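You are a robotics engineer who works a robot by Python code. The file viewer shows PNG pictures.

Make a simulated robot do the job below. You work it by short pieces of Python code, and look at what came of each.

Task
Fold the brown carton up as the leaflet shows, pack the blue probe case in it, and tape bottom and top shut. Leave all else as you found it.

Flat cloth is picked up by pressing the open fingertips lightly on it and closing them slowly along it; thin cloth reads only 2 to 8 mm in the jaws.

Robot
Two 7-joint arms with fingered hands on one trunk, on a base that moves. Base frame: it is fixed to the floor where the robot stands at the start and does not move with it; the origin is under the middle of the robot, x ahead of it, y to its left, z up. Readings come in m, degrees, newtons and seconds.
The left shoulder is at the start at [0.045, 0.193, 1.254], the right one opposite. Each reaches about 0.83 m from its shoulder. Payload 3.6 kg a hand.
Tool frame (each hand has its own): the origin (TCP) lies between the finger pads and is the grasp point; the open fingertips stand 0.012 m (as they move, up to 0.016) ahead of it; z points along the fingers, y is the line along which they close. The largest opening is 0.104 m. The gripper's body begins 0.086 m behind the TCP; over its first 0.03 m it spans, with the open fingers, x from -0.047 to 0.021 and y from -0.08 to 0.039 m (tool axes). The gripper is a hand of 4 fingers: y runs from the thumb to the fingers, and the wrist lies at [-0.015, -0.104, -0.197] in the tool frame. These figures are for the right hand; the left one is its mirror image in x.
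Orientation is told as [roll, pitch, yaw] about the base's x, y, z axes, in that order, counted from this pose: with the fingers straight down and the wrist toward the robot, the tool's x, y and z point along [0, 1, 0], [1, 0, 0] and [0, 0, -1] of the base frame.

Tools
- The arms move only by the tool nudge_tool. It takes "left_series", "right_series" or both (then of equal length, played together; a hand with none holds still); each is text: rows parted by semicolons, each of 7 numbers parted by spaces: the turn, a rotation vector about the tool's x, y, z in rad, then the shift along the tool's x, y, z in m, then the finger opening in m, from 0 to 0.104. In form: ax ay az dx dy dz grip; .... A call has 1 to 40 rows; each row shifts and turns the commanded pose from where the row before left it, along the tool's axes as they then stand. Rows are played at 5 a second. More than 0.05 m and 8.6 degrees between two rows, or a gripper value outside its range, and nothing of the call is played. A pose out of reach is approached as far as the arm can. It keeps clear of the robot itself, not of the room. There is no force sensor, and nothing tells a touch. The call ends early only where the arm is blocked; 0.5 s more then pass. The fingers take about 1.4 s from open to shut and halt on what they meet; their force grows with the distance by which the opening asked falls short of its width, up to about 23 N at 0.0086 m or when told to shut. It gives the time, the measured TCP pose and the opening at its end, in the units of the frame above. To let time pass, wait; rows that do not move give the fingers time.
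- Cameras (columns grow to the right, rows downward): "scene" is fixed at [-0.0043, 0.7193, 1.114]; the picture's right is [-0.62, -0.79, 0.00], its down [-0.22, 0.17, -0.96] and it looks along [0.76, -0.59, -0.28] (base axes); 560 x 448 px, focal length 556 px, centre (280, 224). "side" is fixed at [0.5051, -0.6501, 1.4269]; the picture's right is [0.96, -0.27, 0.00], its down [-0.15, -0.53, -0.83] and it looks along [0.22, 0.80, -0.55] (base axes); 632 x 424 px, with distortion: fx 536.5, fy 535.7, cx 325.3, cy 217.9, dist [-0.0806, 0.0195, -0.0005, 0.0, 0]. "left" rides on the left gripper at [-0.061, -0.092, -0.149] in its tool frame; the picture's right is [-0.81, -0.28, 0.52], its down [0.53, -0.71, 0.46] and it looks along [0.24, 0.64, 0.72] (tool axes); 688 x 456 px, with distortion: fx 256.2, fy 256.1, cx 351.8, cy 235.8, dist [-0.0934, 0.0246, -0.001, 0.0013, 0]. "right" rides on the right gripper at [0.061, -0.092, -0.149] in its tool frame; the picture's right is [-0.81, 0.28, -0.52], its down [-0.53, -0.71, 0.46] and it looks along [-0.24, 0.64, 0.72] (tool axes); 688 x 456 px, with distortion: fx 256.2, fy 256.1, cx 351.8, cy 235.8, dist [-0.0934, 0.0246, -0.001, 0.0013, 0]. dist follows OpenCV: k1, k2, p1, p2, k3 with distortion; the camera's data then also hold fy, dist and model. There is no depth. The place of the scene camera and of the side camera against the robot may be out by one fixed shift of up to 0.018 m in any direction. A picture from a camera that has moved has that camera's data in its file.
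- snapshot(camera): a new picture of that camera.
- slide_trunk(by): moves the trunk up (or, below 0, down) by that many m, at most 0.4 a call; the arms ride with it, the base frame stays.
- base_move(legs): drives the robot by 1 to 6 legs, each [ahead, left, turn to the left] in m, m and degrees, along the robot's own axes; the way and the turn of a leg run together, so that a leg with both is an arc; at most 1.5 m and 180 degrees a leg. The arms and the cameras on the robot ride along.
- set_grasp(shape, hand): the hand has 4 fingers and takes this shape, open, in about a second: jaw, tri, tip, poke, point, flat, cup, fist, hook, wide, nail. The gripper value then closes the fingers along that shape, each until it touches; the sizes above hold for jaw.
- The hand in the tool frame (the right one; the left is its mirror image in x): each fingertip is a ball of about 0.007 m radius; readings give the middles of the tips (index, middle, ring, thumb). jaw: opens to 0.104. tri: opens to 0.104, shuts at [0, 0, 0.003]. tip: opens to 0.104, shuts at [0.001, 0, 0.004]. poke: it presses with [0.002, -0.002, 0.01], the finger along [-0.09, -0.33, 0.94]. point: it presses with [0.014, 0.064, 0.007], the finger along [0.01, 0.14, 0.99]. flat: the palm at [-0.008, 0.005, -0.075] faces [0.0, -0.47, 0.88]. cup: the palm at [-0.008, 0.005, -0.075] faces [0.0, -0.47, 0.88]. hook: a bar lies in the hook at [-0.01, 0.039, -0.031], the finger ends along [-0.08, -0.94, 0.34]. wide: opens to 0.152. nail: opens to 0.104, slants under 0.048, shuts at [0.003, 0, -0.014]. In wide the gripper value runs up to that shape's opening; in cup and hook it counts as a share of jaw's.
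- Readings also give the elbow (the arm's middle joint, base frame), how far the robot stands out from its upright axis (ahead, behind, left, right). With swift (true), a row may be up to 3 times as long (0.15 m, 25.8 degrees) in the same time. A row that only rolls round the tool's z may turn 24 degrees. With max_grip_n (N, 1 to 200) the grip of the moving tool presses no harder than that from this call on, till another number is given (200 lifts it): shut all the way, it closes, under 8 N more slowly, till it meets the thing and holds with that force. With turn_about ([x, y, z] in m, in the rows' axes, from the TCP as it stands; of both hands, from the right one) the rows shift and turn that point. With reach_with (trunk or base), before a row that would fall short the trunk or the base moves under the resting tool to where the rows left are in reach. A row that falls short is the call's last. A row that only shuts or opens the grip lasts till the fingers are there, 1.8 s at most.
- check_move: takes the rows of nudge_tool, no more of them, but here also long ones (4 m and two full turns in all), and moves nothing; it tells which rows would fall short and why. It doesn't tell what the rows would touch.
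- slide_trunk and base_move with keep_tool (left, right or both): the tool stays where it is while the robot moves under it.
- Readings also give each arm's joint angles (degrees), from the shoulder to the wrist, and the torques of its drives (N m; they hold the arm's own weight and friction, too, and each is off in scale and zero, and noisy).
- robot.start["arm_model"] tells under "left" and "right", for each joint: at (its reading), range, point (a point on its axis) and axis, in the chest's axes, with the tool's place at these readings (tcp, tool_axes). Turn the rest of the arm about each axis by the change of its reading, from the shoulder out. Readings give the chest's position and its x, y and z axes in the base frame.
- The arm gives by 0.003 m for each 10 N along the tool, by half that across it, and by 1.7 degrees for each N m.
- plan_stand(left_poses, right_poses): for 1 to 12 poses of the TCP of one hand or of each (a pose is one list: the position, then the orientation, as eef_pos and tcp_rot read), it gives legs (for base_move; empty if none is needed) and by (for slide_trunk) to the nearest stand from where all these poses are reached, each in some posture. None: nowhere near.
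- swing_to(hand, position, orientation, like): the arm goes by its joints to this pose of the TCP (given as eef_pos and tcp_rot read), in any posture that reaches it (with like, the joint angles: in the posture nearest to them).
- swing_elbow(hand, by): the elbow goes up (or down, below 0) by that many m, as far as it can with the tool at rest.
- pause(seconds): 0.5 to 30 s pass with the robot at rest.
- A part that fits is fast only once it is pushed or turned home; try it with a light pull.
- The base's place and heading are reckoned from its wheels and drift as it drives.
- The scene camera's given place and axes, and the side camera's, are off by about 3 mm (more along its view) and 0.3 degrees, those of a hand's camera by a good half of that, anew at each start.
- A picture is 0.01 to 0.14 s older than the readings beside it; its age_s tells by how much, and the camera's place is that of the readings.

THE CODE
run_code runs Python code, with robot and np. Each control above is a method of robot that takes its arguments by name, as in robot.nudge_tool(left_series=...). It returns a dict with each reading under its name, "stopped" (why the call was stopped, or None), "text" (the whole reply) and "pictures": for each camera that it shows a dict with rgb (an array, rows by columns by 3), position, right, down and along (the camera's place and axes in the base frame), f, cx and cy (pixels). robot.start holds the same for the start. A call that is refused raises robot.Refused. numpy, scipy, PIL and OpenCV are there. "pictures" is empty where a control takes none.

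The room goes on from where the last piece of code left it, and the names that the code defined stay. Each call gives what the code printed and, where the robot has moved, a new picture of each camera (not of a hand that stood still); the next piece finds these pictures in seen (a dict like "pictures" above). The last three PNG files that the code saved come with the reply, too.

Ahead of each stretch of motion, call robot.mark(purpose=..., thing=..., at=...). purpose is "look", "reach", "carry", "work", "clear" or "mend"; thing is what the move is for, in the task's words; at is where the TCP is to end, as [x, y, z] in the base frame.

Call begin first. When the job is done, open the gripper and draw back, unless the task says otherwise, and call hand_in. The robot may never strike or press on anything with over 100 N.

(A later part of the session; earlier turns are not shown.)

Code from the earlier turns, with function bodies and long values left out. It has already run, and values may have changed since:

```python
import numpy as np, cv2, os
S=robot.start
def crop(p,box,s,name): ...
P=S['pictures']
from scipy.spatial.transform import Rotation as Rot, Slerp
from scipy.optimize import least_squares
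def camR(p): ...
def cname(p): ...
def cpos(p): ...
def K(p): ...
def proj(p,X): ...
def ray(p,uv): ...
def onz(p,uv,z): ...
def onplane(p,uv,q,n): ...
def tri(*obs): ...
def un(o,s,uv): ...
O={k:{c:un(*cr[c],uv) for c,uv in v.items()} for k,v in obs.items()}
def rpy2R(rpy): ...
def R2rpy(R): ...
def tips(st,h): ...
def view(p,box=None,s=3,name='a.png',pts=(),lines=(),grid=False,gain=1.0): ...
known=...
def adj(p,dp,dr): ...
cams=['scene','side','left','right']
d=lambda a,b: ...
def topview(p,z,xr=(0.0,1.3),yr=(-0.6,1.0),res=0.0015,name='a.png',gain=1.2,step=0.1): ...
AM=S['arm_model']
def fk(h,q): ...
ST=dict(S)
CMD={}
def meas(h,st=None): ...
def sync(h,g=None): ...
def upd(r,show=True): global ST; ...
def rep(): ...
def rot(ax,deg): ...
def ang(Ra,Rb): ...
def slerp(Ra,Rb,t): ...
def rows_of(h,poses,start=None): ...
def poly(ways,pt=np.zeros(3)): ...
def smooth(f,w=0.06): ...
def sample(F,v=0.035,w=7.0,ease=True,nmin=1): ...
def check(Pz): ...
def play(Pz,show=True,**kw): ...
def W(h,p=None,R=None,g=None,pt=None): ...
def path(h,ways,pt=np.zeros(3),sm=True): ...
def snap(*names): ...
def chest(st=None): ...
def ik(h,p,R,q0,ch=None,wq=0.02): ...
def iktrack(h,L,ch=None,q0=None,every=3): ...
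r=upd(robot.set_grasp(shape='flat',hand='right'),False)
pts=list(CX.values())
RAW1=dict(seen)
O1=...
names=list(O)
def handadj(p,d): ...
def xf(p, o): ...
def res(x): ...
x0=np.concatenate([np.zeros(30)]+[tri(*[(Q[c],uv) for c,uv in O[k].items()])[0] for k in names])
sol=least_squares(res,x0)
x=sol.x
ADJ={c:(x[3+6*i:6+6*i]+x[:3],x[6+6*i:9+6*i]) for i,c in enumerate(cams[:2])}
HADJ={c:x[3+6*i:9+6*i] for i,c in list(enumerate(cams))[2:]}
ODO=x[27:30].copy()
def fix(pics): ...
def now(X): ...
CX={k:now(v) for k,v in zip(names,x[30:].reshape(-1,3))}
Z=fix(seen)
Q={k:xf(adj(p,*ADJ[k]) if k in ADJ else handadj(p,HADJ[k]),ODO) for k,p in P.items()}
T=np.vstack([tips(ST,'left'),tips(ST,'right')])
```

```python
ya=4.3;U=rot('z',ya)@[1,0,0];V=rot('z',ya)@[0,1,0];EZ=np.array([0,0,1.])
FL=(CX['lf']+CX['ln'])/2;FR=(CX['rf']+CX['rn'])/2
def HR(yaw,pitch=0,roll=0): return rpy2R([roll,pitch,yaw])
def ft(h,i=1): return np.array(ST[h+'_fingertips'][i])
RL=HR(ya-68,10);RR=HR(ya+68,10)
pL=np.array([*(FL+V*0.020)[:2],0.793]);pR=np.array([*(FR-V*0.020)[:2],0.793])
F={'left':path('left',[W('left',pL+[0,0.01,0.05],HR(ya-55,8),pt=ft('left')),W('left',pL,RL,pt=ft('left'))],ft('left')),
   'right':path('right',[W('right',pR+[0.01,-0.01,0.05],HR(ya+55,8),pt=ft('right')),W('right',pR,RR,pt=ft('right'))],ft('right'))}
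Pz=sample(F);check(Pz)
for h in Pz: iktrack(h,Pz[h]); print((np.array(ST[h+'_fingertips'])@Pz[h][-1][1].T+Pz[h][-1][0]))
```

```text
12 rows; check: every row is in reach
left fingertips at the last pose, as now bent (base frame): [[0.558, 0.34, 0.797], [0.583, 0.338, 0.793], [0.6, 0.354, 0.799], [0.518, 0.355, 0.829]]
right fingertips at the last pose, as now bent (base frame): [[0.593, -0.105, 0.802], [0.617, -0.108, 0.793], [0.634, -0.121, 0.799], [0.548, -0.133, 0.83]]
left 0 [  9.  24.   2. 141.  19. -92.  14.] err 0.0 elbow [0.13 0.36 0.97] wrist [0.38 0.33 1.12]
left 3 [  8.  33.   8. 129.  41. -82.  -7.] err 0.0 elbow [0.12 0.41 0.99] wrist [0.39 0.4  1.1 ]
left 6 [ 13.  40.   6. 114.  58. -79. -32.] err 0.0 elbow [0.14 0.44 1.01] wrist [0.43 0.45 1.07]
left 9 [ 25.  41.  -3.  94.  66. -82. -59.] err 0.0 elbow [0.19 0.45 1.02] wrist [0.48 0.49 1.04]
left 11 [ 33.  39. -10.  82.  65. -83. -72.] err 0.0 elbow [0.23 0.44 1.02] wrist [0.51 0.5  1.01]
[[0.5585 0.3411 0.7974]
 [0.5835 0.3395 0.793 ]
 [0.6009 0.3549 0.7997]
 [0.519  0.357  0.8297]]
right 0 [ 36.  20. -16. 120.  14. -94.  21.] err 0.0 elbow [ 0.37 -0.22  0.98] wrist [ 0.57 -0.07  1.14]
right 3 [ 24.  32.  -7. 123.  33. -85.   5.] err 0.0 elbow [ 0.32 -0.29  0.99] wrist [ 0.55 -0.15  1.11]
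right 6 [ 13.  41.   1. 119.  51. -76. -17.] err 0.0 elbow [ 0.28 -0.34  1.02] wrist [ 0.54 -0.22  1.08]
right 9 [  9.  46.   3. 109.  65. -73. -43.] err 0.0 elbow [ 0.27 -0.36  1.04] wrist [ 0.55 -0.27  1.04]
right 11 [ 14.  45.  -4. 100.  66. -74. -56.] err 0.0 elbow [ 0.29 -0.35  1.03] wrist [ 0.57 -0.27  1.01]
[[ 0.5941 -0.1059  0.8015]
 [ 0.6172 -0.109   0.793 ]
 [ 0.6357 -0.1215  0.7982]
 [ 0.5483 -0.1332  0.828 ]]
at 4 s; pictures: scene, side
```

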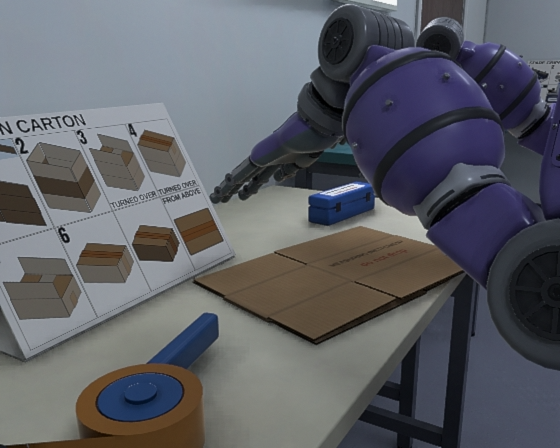

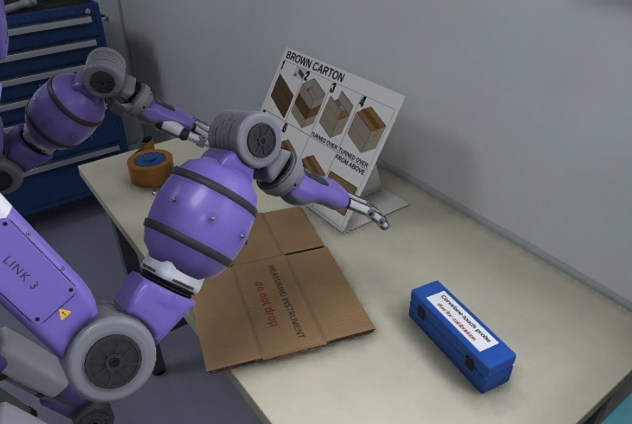

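```python
robot.mark(purpose='reach',thing='brown carton',at=list(map(float,Pz['right'][-1][0])))
r=play(Pz)
for h in('left','right'): print(tips(ST,h),ST[h+'_fingertips'],ST[h+'_joint torques'])
```

```text
t 6.5
left [0.5249 0.4303 0.7921] [  0.    9.9 -63.9] err mm [-1.4 -0.5 -0.8] deg [-0.1 -0.  -0.2] gap 0.0 q [33.3, 41.1, -13.5, 82.5, 68.0, -80.3, -71.2]
right [ 0.5743 -0.2016  0.795 ] [-0.2 10.  72.6] err mm [-1.3  2.3  0.6] deg [-0.1 -0.2  0.3] gap 0.0 q [14.7, 47.5, -6.6, 100.0, 68.0, -71.1, -54.8]
[[0.5569 0.3386 0.7966]
 [0.5818 0.3387 0.7924]
 [0.5992 0.3541 0.799 ]
 [0.5173 0.3566 0.8289]] [[-0.0116, 0.0942, -0.021], [0.0108, 0.1056, -0.0187], [0.0332, 0.0984, -0.0242], [-0.0393, 0.0556, -0.0471]] [8.83, 8.61, 5.63, 4.33, 0.5, 0.28, 0.15]
[[ 0.5922 -0.1035  0.8021]
 [ 0.6154 -0.1021  0.7952]
 [ 0.6344 -0.1157  0.8016]
 [ 0.5555 -0.1276  0.8305]] [[0.0122, 0.0962, -0.0242], [-0.0095, 0.1056, -0.0188], [-0.0317, 0.0973, -0.0237], [0.0399, 0.0578, -0.0464]] [6.11, 8.98, 3.03, 5.7, 0.67, 0.32, 0.04]
at 7 s; pictures: scene, right, left, side
```

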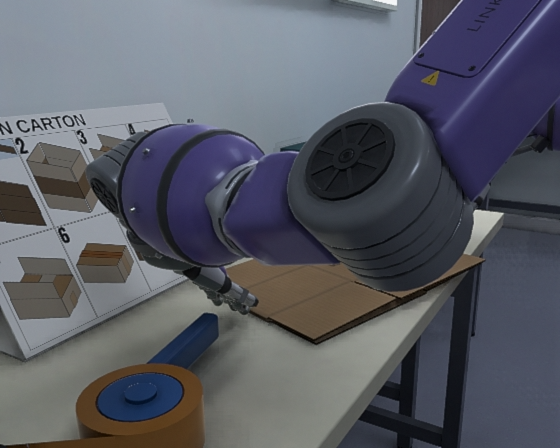

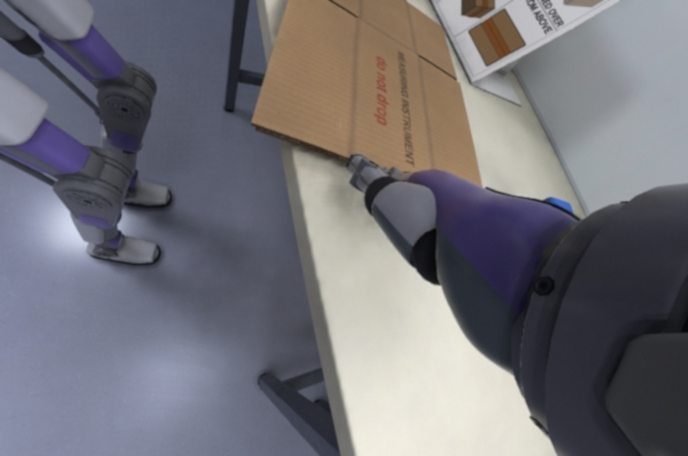

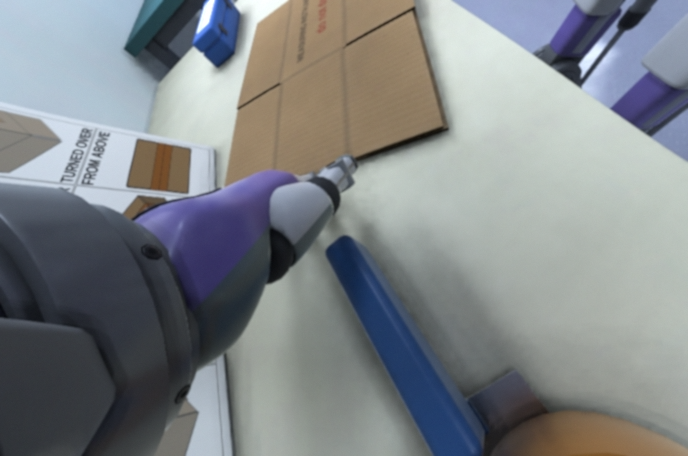

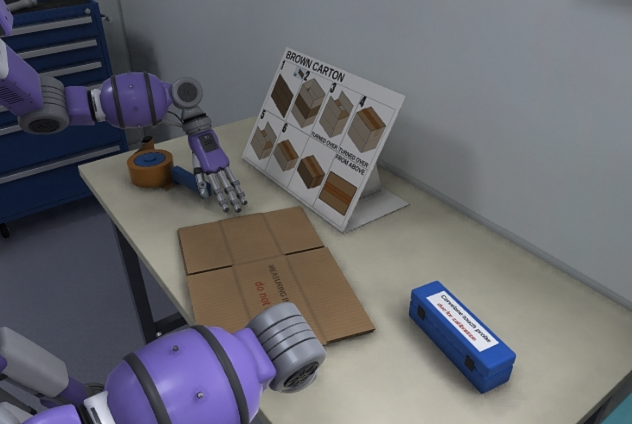

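```python
def tipw(h,target,i=1):
    c=CMD[h];return (c[0]+(np.array(target)-tips(ST,h)[i]),c[1],c[2])
Kc=np.array([*(FR+V*0.170)[:2],0.783])
def arc(th,rad=0.170,dl=0.006):
    t=np.radians(th);c=Kc+rad*(-V*np.cos(t)+EZ*np.sin(t))
    d=c-np.array([*FL[:2],0.783]);d/=np.linalg.norm(d)
    return c+(0.007-dl)*d
l1=tipw('left',[*(FL+V*0.012)[:2],0.7865]);l2=tipw('left',[*(FL+V*0.007)[:2],0.7862])
r1=tipw('right',[*(FR-V*0.011)[:2],0.789]);r2=tipw('right',[*(FR-V*0.003)[:2],0.789])
robot.mark(purpose='work',thing='brown carton',at=list(map(float,tipw('right',arc(25))[0])))
offR=CMD['right'][0]-tips(ST,'right')[1]
Pz={'left':[l1,l2,l2],'right':[r1,tipw('right',[*(FR-V*0.007)[:2],0.789]),r2]}
play(Pz)
for h in('left','right'): print(tips(ST,h),ST[h+'_fingertips'],ST[h+'_joint torques'])
```

```text
t 7.6
left [0.5293 0.4178 0.7866] [  0.2  10.  -63.6] err mm [ 0.3 -0.8 -0.2] deg [ 0.1 -0.2  0.1] gap 0.0 q [33.1, 39.9, -14.3, 83.1, 66.7, -79.3, -69.9]
right [ 0.5753 -0.1927  0.7893] [-0.2  9.8 72.2] err mm [-0.9  1.2  1.1] deg [ 0.1 -0.2 -0.1] gap 0.0 q [15.5, 46.3, -7.9, 99.7, 66.4, -70.6, -53.9]
[[0.5617 0.3263 0.7909]
 [0.587  0.3283 0.7862]
 [0.6039 0.3419 0.7935]
 [0.5219 0.3439 0.8232]] [[-0.0116, 0.0942, -0.021], [0.012, 0.1043, -0.0179], [0.0332, 0.0984, -0.0242], [-0.0393, 0.0556, -0.0471]] [8.5, 6.75, 4.94, 4.76, 0.93, 0.21, 0.03]
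[[ 0.5955 -0.0951  0.796 ]
 [ 0.6197 -0.0959  0.7886]
 [ 0.636  -0.1072  0.7962]
 [ 0.557  -0.1187  0.825 ]] [[0.0105, 0.0965, -0.0235], [-0.0127, 0.1043, -0.0173], [-0.0317, 0.0973, -0.0237], [0.0399, 0.0578, -0.0464]] [6.5, 6.66, 2.34, 6.87, 1.33, 0.57, 0.02]
at 8 s; pictures: scene, right, left, side
```

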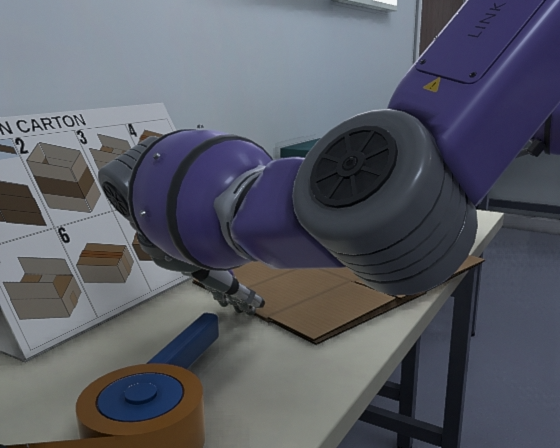

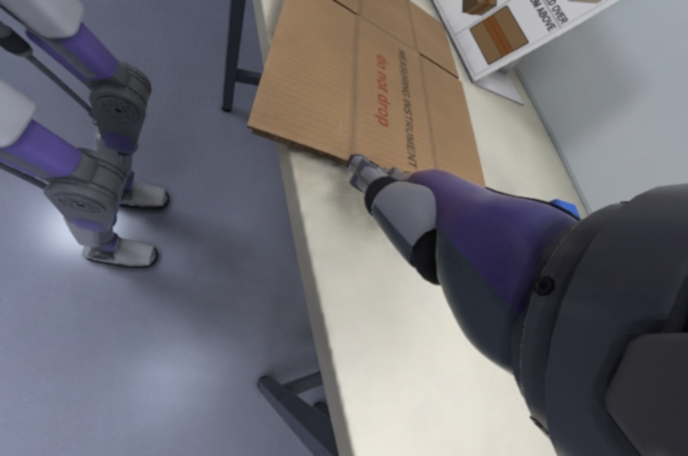

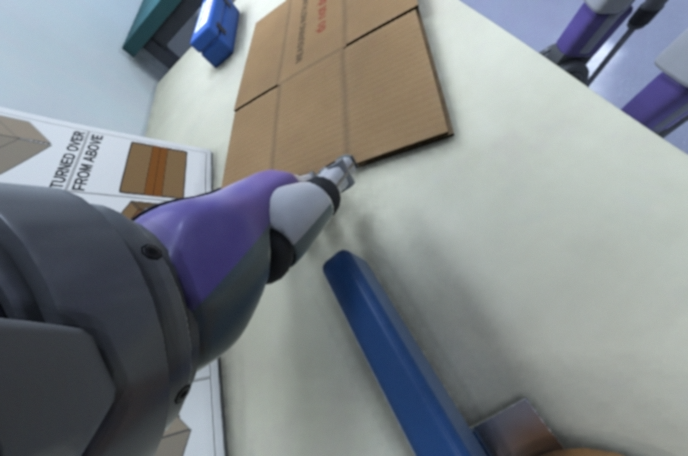

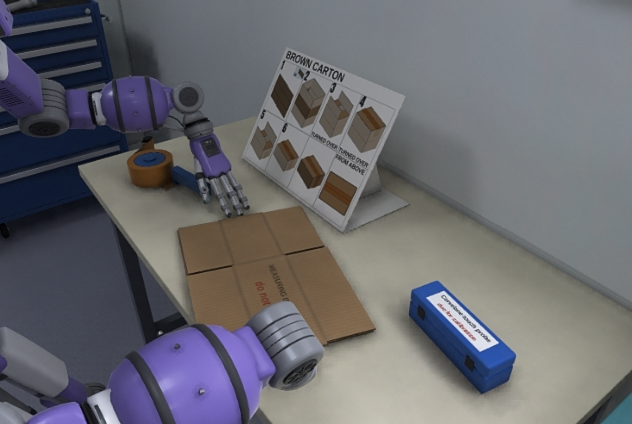

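```python
def rtip(x): return (x+offR,CMD['right'][1],0.104)
L=[rtip(arc(2.0,dl=0.008))]+[rtip(arc(t,dl=0.009)) for t in(5,10,16,22,26)]
play({'right':L})
for h in('left','right'): print(tips(ST,h),ST[h+'_fingertips'],ST[h+'_joint torques'])
```

```text
t 9.3
left [0.529  0.4223 0.7883] [  0.3   9.9 -62.9] err mm [-0.   3.7  1.5] deg [ 0.  -0.3  0.7] gap 0.0 q [32.8, 40.2, -13.7, 83.3, 67.0, -79.1, -69.7]
right [ 0.5751 -0.1734  0.8564] [-0.3 10.1 71.1] err mm [ 0.6 -1.6  0. ] deg [-0.2 -0.2 -1.1] gap 0.0 q [17.2, 49.1, -4.8, 111.2, 67.1, -78.3, -42.6]
[[0.5625 0.3312 0.7927]
 [0.5861 0.3361 0.7863]
 [0.6045 0.3473 0.7954]
 [0.5224 0.3483 0.8249]] [[-0.0116, 0.0942, -0.021], [0.0116, 0.1016, -0.0156], [0.0332, 0.0984, -0.0242], [-0.0393, 0.0556, -0.0471]] [7.54, 2.46, 2.37, 5.79, 2.12, -0.04, -0.07]
[[ 0.5957 -0.0739  0.8659]
 [ 0.6211 -0.0826  0.8501]
 [ 0.6374 -0.089   0.8628]
 [ 0.5582 -0.0989  0.8917]] [[0.0126, 0.0976, -0.0271], [-0.0142, 0.1004, -0.0114], [-0.0317, 0.0973, -0.0237], [0.0399, 0.0578, -0.0464]] [7.03, 3.4, 0.74, 8.88, 3.5, 1.36, -0.34]
at 9 s; pictures: scene, right, side
```

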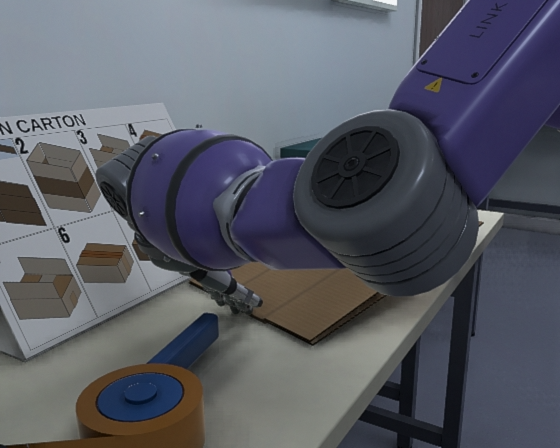

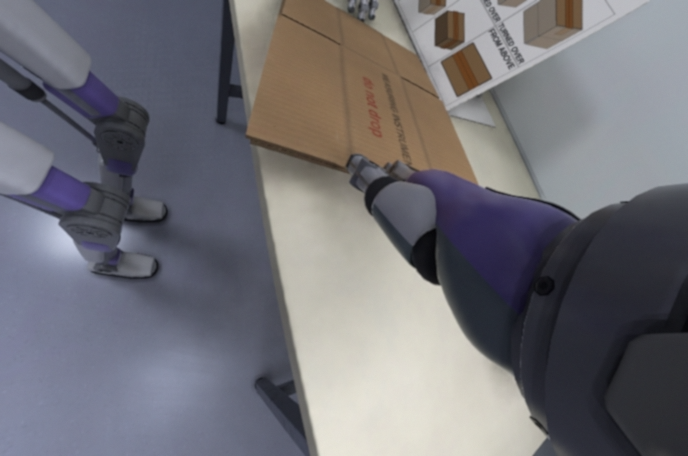

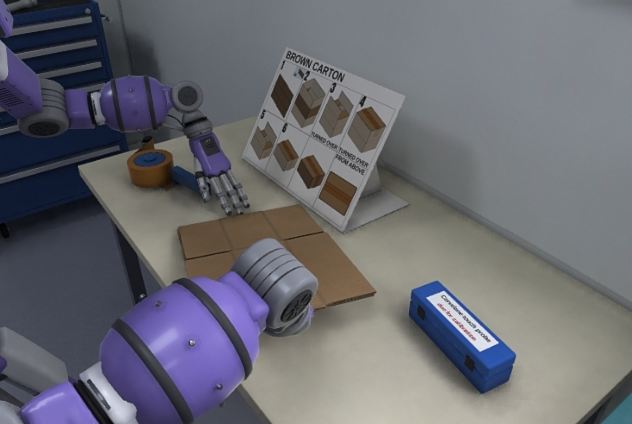

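```python
Z=snap()
view(Z['side'],(160,180,400,330),5,'a.png',gain=1.3)
view(Z['left'],(200,0,480,200),4.5,'b.png',gain=1.2)
view(Z['right'],(230,0,500,200),4.5,'c.png',gain=1.1)
```

```text
at 10 s; pictures: a.png, b.png, c.png
```

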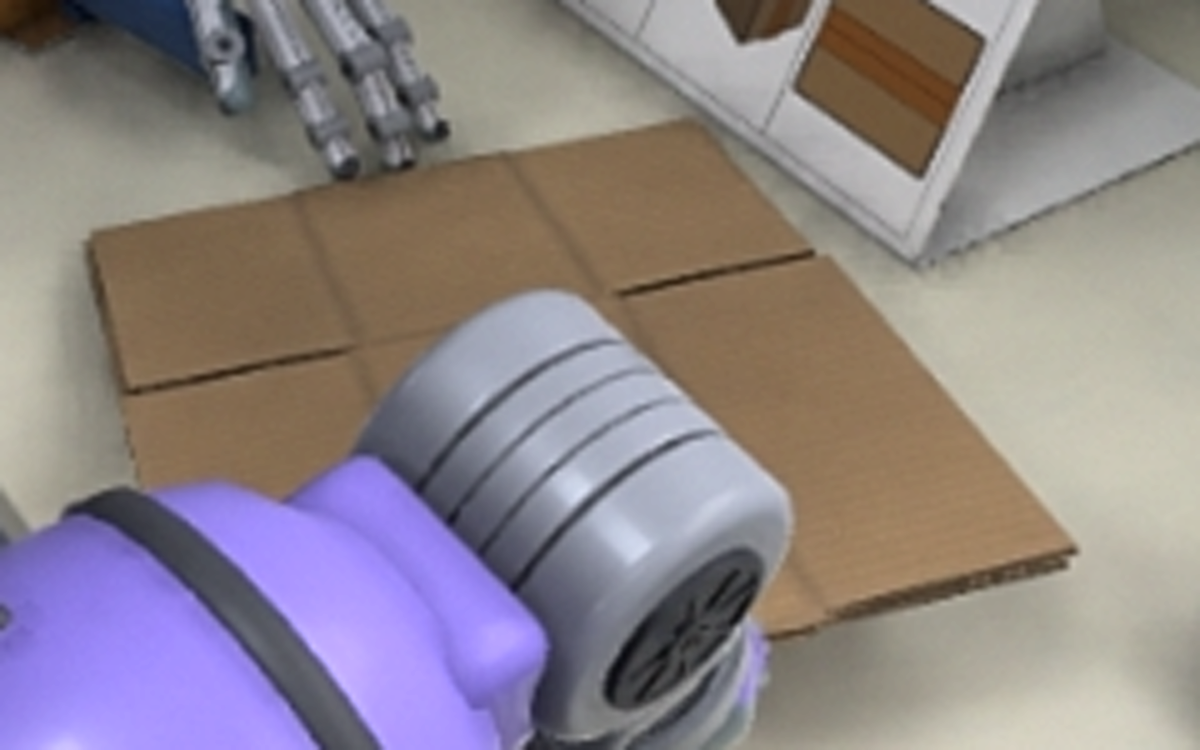

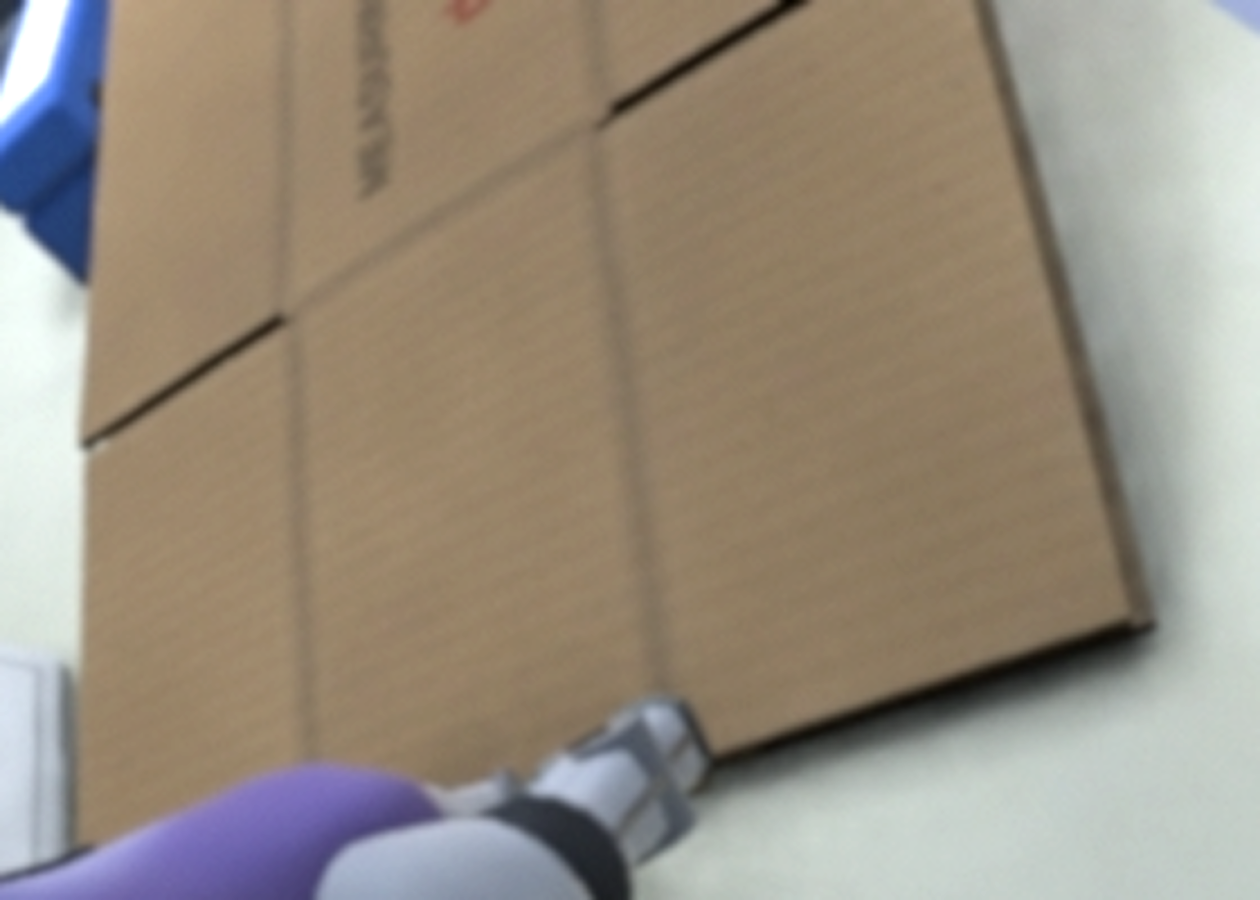

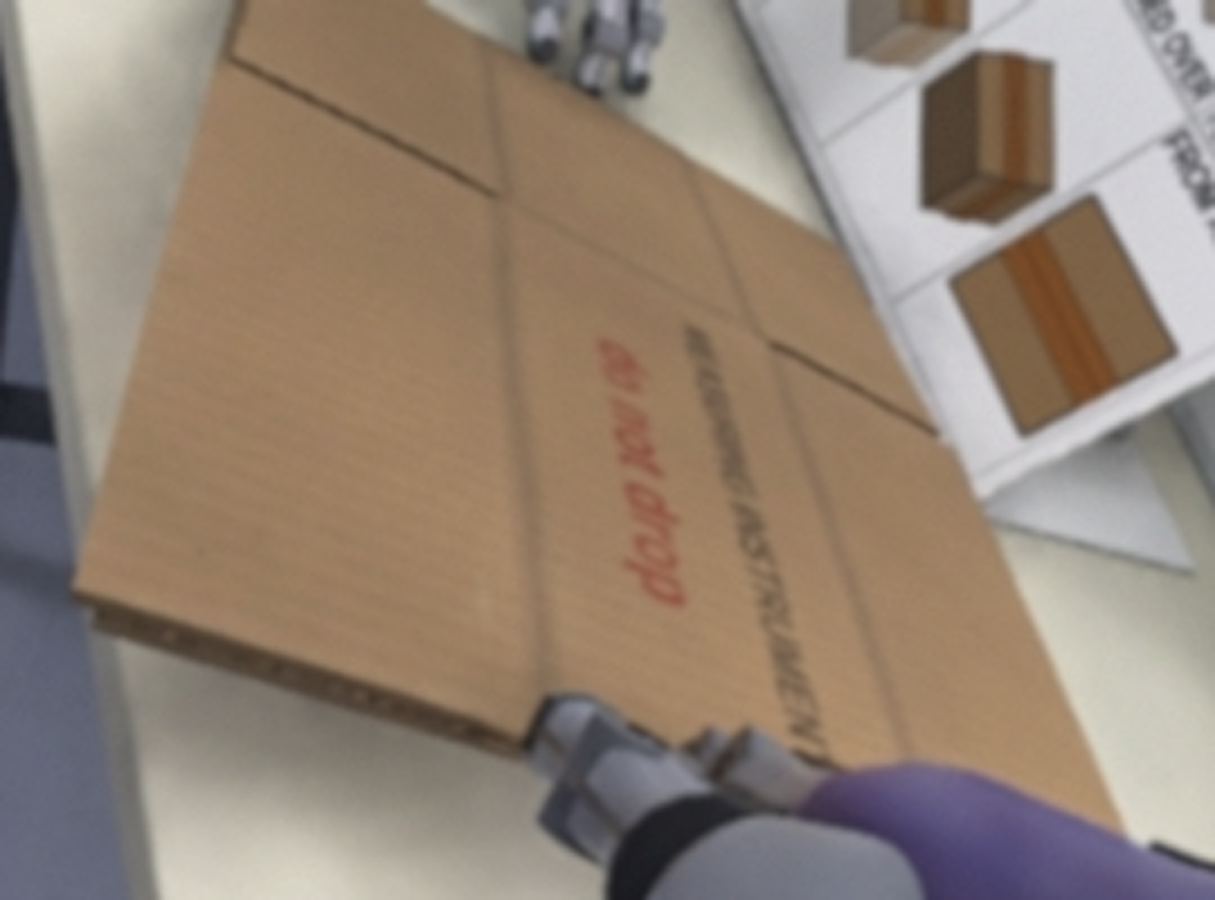

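```python
a=lambda uv:(Z['side'],un((160,180),5,uv));b=lambda uv:(Z['left'],un((200,0),4.5,uv));c=lambda uv:(Z['right'],un((230,0),4.5,uv))
print(tri(a((614,296)),b((290,315)),c((762,337))))
print(tri(a((357,348)),b((600,125)),c((505,200))))
print('B',tri(a((88,237)),b((1130,620))))
print('ln',tri(a((295,193)),c((487,47))))
print('C',onplane(*c((77,587)),CX['C'],U),'D',onplane(*a((1077,548)),CX['D'],U))
```

```text
(array([0.647 , 0.1661, 0.8217]), [array([0. , 0.4]), array([-0.5, -0. ]), array([-0.1, -0.3])])
(array([0.5497, 0.159 , 0.8213]), [array([0.5, 0.1]), array([-0.4, -0. ]), array([-0.8, -0.7])])
B (array([0.4516, 0.3133, 0.7856]), [array([ 0.5, -0.1]), array([ 1.4, -0.4])])
ln (array([0.5406, 0.3265, 0.783 ]), [array([1.3, 0.3]), array([-1.1, -1.4])])
C [ 0.4722 -0.0002  0.7678] D [ 0.7483 -0.0662  0.8711]
at 10 s; pictures: none, as the robot has not moved
```

```python
TR=np.array([-0.0108,0.1056,-0.0187])
x0=CMD['right'][0]+CMD['right'][1]@TR
print(x0,arc(26,dl=0.009))
dx=x0-arc(26,dl=0.009)
L=[]
for th,dl,pi,yw in[(27,0.011,6,70),(29,0.013,2,72),(31,0.015,-2,74),(33,0.017,-4,75),(35,0.019,-5,75)]:
    R=HR(ya+yw,pi);L.append((arc(th,dl=dl)+dx-R@TR,R,0.104))
play({'right':L})
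for h in('left','right'): print(tips(ST,h),ST[h+'_fingertips'],ST[h+'_joint torques'])
print(np.linalg.norm(tips(ST,'left')[1]-tips(ST,'right')[1]))
```

```text
[ 0.6174 -0.0729  0.8564] [ 0.6143 -0.07    0.8572]
t 11.1
left [0.5283 0.4246 0.7893] [  0.6  10.1 -62.1] err mm [-0.7  6.   2.5] deg [ 0.4 -0.5  1.5] gap 0.0 q [32.7, 40.3, -13.4, 83.2, 66.6, -78.8, -69.3]
right [ 0.5882 -0.1557  0.8529] [ 0.2 -6.2 77.5] err mm [ 2.3 -6.2  3.9] deg [ 1.2 -0.  -1.8] gap 0.0962 q [15.7, 45.3, 0.1, 102.2, 83.0, -73.4, -62.6]
[[0.5626 0.3351 0.7924]
 [0.5858 0.3388 0.7865]
 [0.6048 0.3506 0.7962]
 [0.5226 0.3504 0.8255]] [[-0.0113, 0.0931, -0.0199], [0.0108, 0.1016, -0.0151], [0.0332, 0.0984, -0.0242], [-0.0393, 0.0556, -0.0471]] [7.51, -2.0, 0.46, 7.56, 4.01, -0.09, -0.12]
[[ 0.5964 -0.063   0.8874]
 [ 0.6173 -0.0703  0.8711]
 [ 0.6396 -0.0706  0.8869]
 [ 0.5608 -0.0959  0.9054]] [[0.0122, 0.0955, -0.0243], [-0.0099, 0.0911, -0.0084], [-0.0317, 0.0973, -0.0237], [0.0399, 0.0578, -0.0464]] [5.24, -0.06, -1.58, 11.56, 4.48, 0.24, -0.43]
0.4189768069370747
at 11 s; pictures: scene, right, left, side
```

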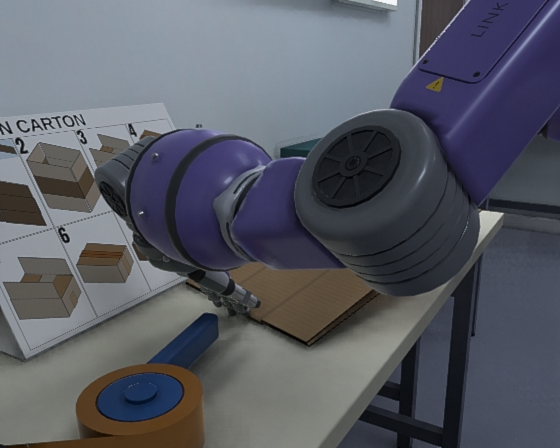

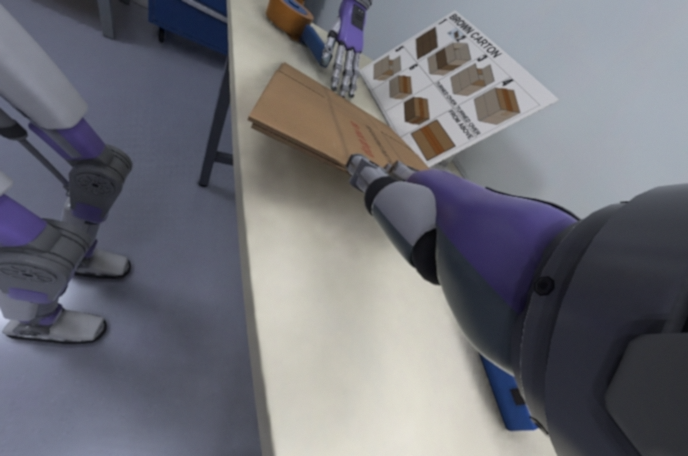

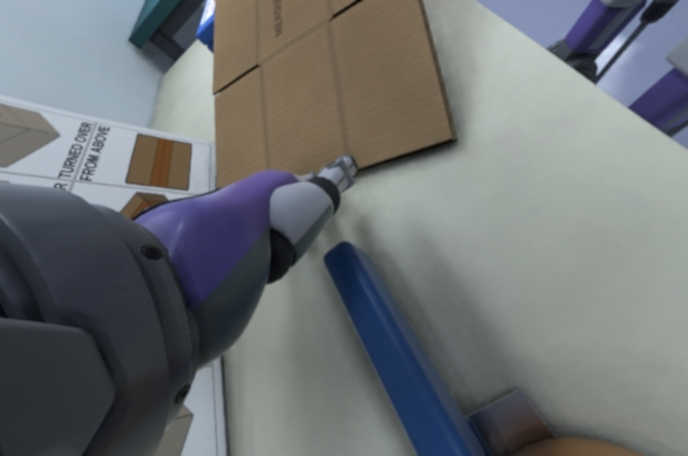

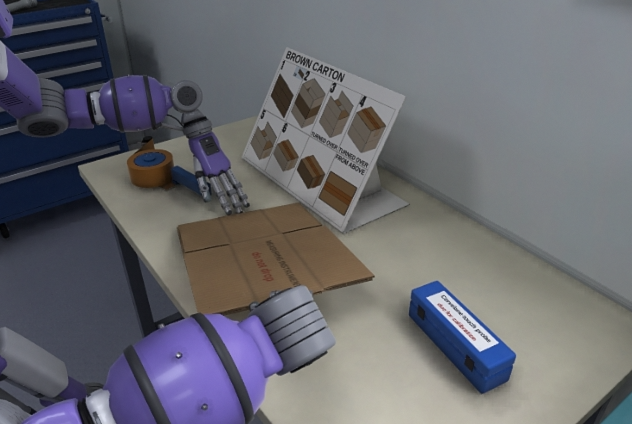

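```python
Z=fix(seen)
view(Z['side'],(160,180,400,330),5,'a.png',gain=1.3)
view(Z['left'],(200,0,480,200),4.5,'b.png',gain=1.2)
view(Z['right'],(230,40,450,200),5.5,'c.png',gain=1.1,pts=tips(ST,'right'))
```

```text
at 11 s; pictures: a.png, b.png, c.png
```

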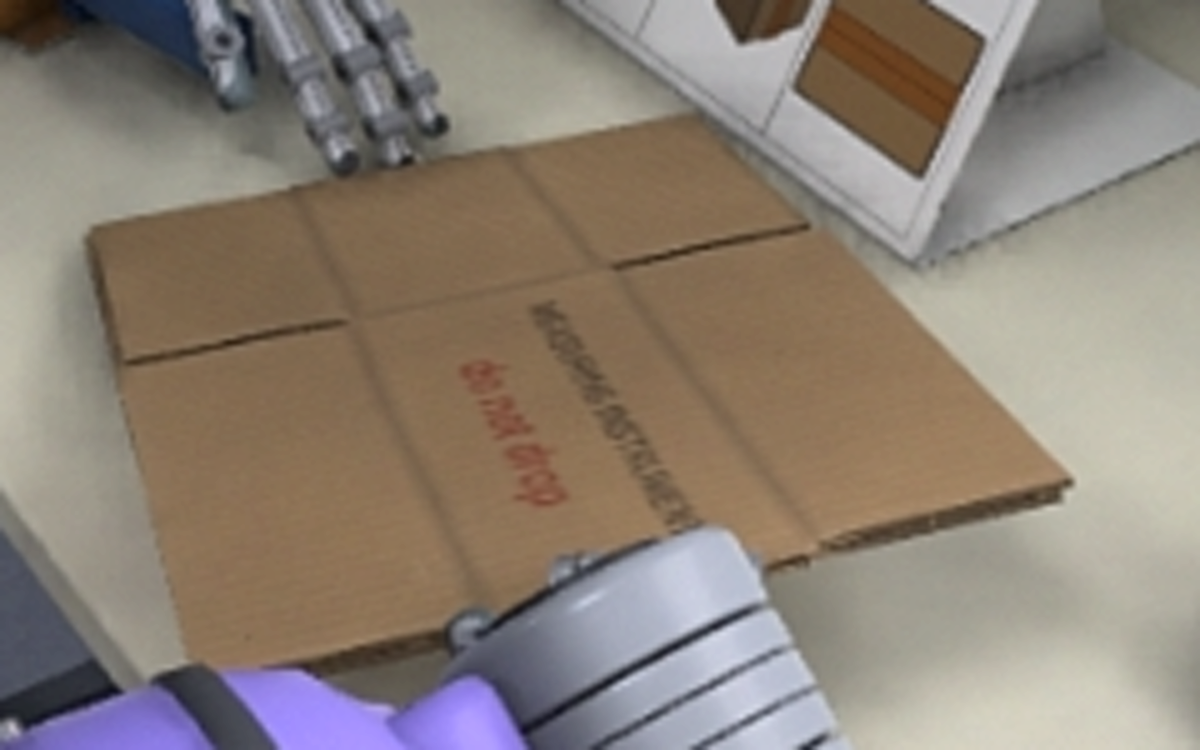

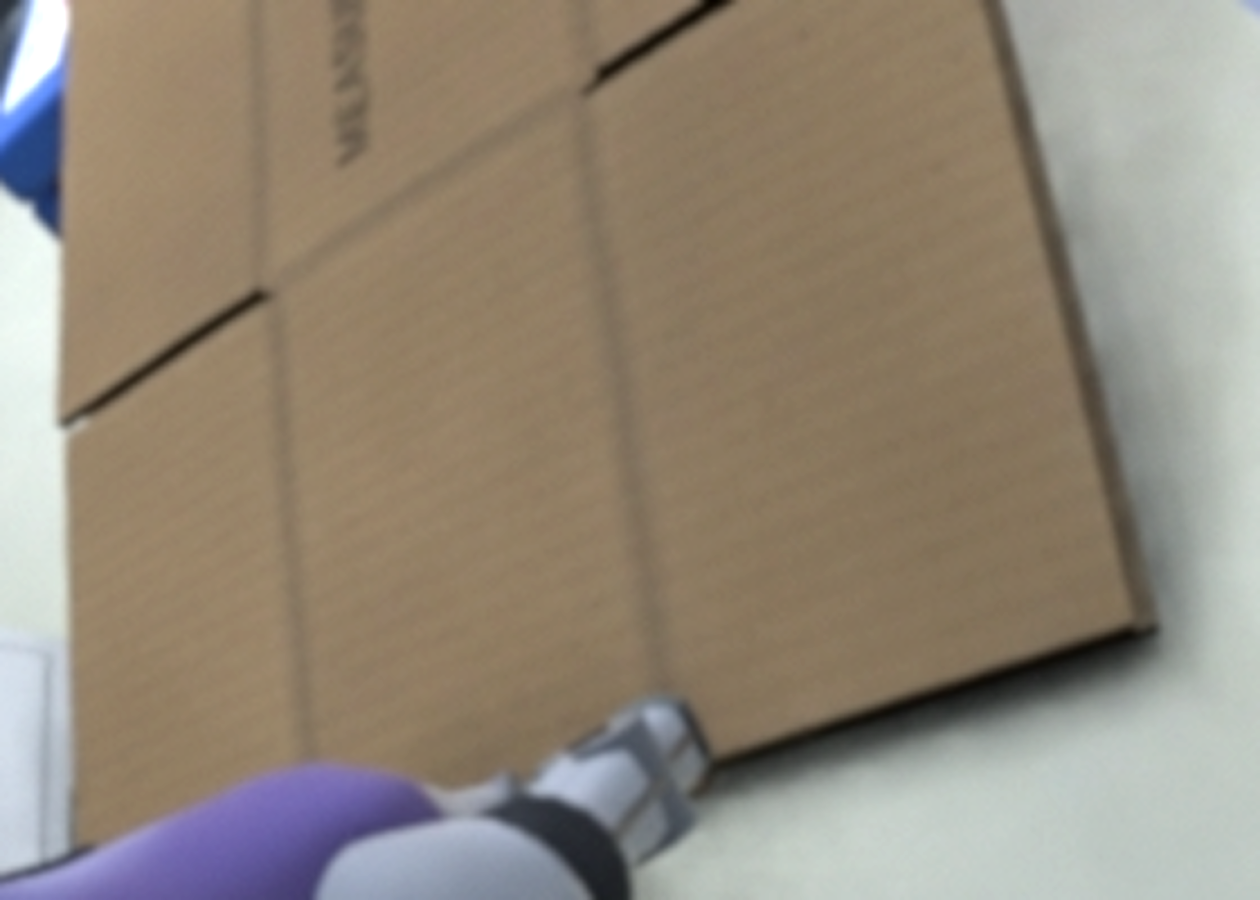

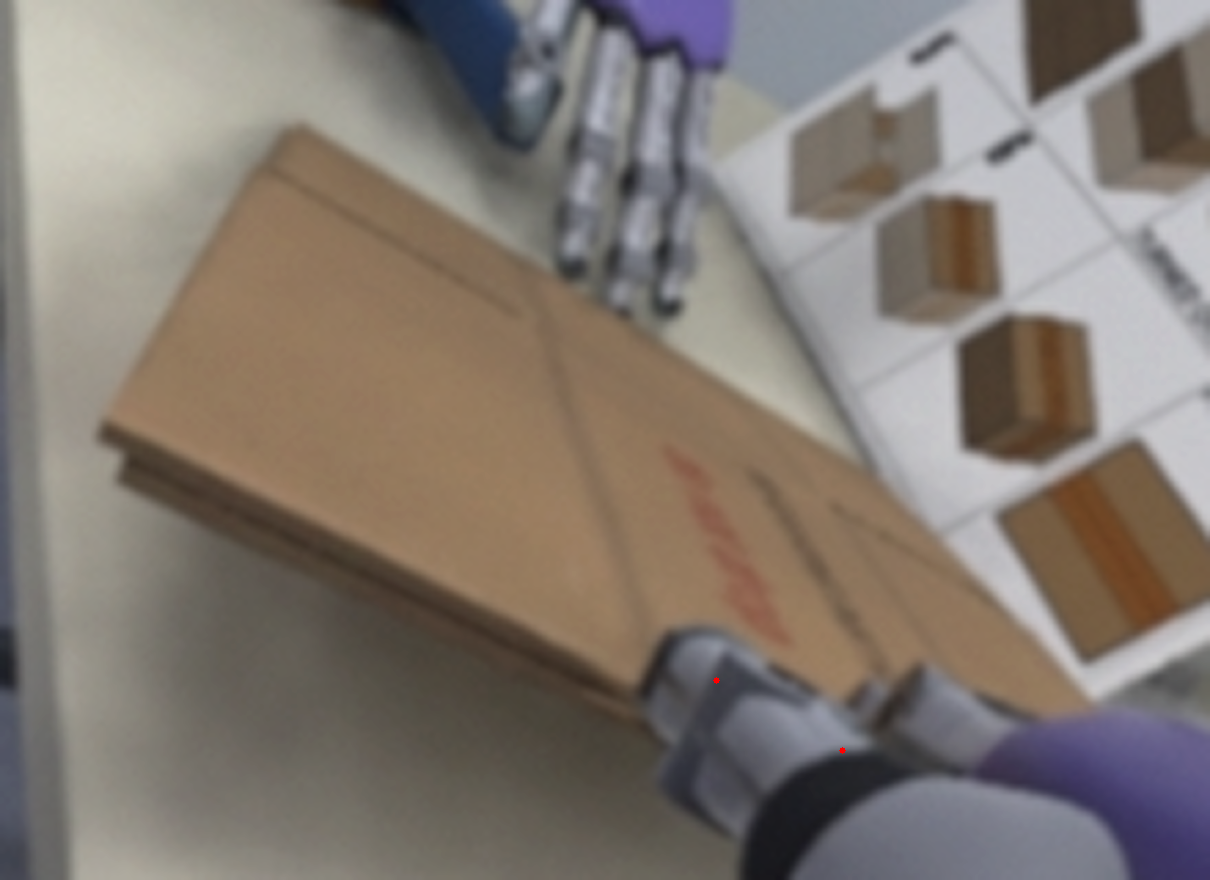

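```python
c=lambda uv:(Z['right'],un((230,40),5.5,uv))
print(tri(a((608,269)),b((272,292)),c((828,503))))
print(tri(a((351,320)),b((582,95)),c((535,322))))
print('B',tri(a((88,232)),b((1135,628))))
print('D',onplane(*a((1075,483)),CX['D'],U),'rf',onplane(*a((818,550)),CX['rf'],U))
print('C',tri(a((205,690)),c((100,428))))
```

```text
(array([0.6475, 0.1714, 0.8296]), [array([0.8, 0.8]), array([-1.3, -0.2]), array([-1., -1.])])
(array([0.5478, 0.1672, 0.8292]), [array([-0.2, -0.1]), array([ 1.5, -0.1]), array([1.1, 0.3])])
B (array([0.4514, 0.3174, 0.7853]), [array([ 0.4, -0.1]), array([ 1. , -0.3])])
D [ 0.748  -0.0616  0.8936] rf [ 0.665  -0.0696  0.8921]
C (array([ 0.4829, -0.072 ,  0.8806]), [array([-0.9,  0.6]), array([2.1, 0.2])])
at 11 s; pictures: none, as the robot has not moved
```

```python
TL=np.array([0.0108,0.1056,-0.0187])
NT={'left':TL,'right':TR}
def ctip(h): return CMD[h][0]+CMD[h][1]@NT[h]
def TW(h,x,R=None): return W(h,x,R,pt=NT[h])
l0=ctip('left');r0=ctip('right');print(l0,r0,np.linalg.norm(l0-r0))
hd=(r0-l0)*[1,1,0];hd/=np.linalg.norm(hd)
def rp(l,z,D): return np.array([*(l+hd*np.sqrt(D*D-(z-l[2])**2))[:2],z])
sh=np.array([-0.015,-0.06,0]);up=np.array([0,0,0.0005])
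l1=l0+up;l2=l0+sh*0.5+up;l3=l0+sh+up
Lw=[TW('left',l1),TW('left',l2),TW('left',l3),TW('left',l3),TW('left',l3+V*0.006+[0,0,0.004])]
Rw=[TW('right',rp(l1,0.85,0.408)),TW('right',rp(l2,0.82,0.410)),TW('right',rp(l3,0.80,0.411)),TW('right',rp(l3,0.792,0.420)),TW('right',rp(l3,0.792,0.447))]
Pz=sample({'left':path('left',Lw,TL,False),'right':path('right',Rw,TR,False)},v=0.014)
robot.mark(purpose='mend',thing='brown carton',at=list(map(float,Pz['right'][-1][0])))
print(len(Pz['left']))
play(Pz)
for h in('left','right'): print(tips(ST,h),ST[h+'_fingertips'],ST[h+'_joint torques'])
```

```text
[0.5862 0.3273 0.7868] [ 0.6157 -0.0498  0.8768] 0.3887463925483031
13
t 14.2
left [0.5134 0.3629 0.7908] [  0.1  10.1 -63.8] err mm [-0.2 -1.7 -0.5] deg [ 0.1 -0.  -0.1] gap 0.0 q [27.9, 38.0, -15.0, 94.6, 62.2, -79.4, -60.8]
right [ 0.5753 -0.2752  0.7675] [ 0.6 -6.  79.7] err mm [-0.9  2.9  3.3] deg [1.1 0.4 0.5] gap 0.0 q [15.4, 46.0, 3.0, 72.9, 91.8, -76.9, -94.5]
[[0.5452 0.2725 0.794 ]
 [0.5702 0.2684 0.7936]
 [0.5878 0.2868 0.7974]
 [0.5059 0.289  0.8274]] [[-0.0113, 0.0931, -0.0199], [0.0093, 0.1077, -0.022], [0.0332, 0.0984, -0.0242], [-0.0393, 0.0556, -0.0471]] [8.91, 7.27, 5.59, 4.78, 0.64, 0.23, 0.15]
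[[ 0.5754 -0.1792  0.8061]
 [ 0.6031 -0.1749  0.7999]
 [ 0.6236 -0.1881  0.8009]
 [ 0.5459 -0.2164  0.8201]] [[0.0174, 0.098, -0.0283], [-0.0092, 0.1065, -0.0215], [-0.0317, 0.0973, -0.0237], [0.0399, 0.0578, -0.0464]] [4.8, 11.6, 2.8, 3.8, -0.38, 1.16, -0.05]
at 14 s; pictures: scene, right, left, side
```

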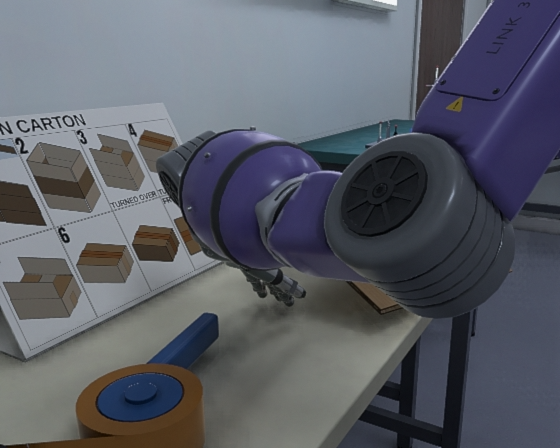

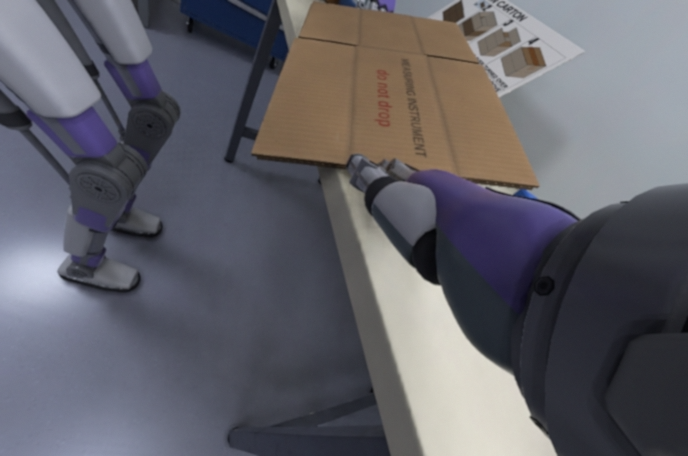

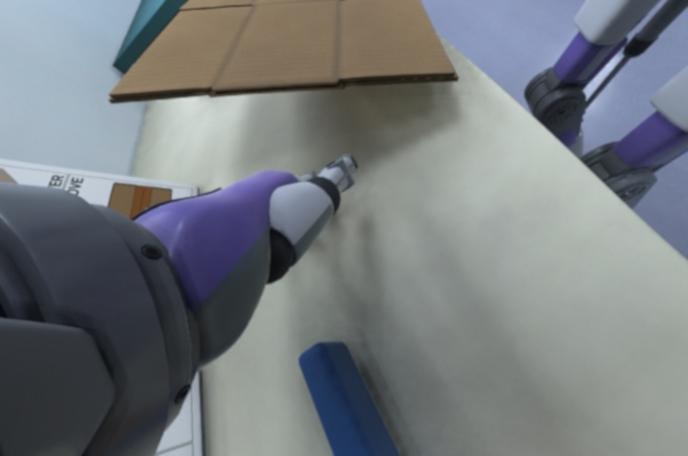

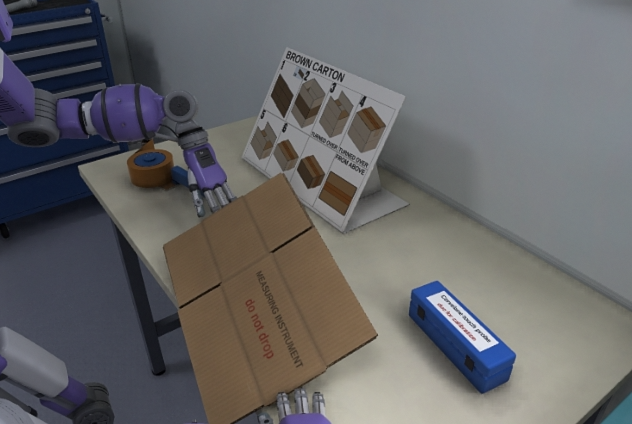

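```python
Z=fix(seen)
view(Z['side'],(150,160,400,424),4,'a.png',gain=1.3,pts=tips(ST,'right'))
view(Z['left'],(90,0,490,130),3,'b.png',gain=1.2)
view(Z['right'],(230,0,560,210),3.8,'c.png',gain=1.1,pts=tips(ST,'right'))
```

```text
at 14 s; pictures: a.png, b.png, c.png
```

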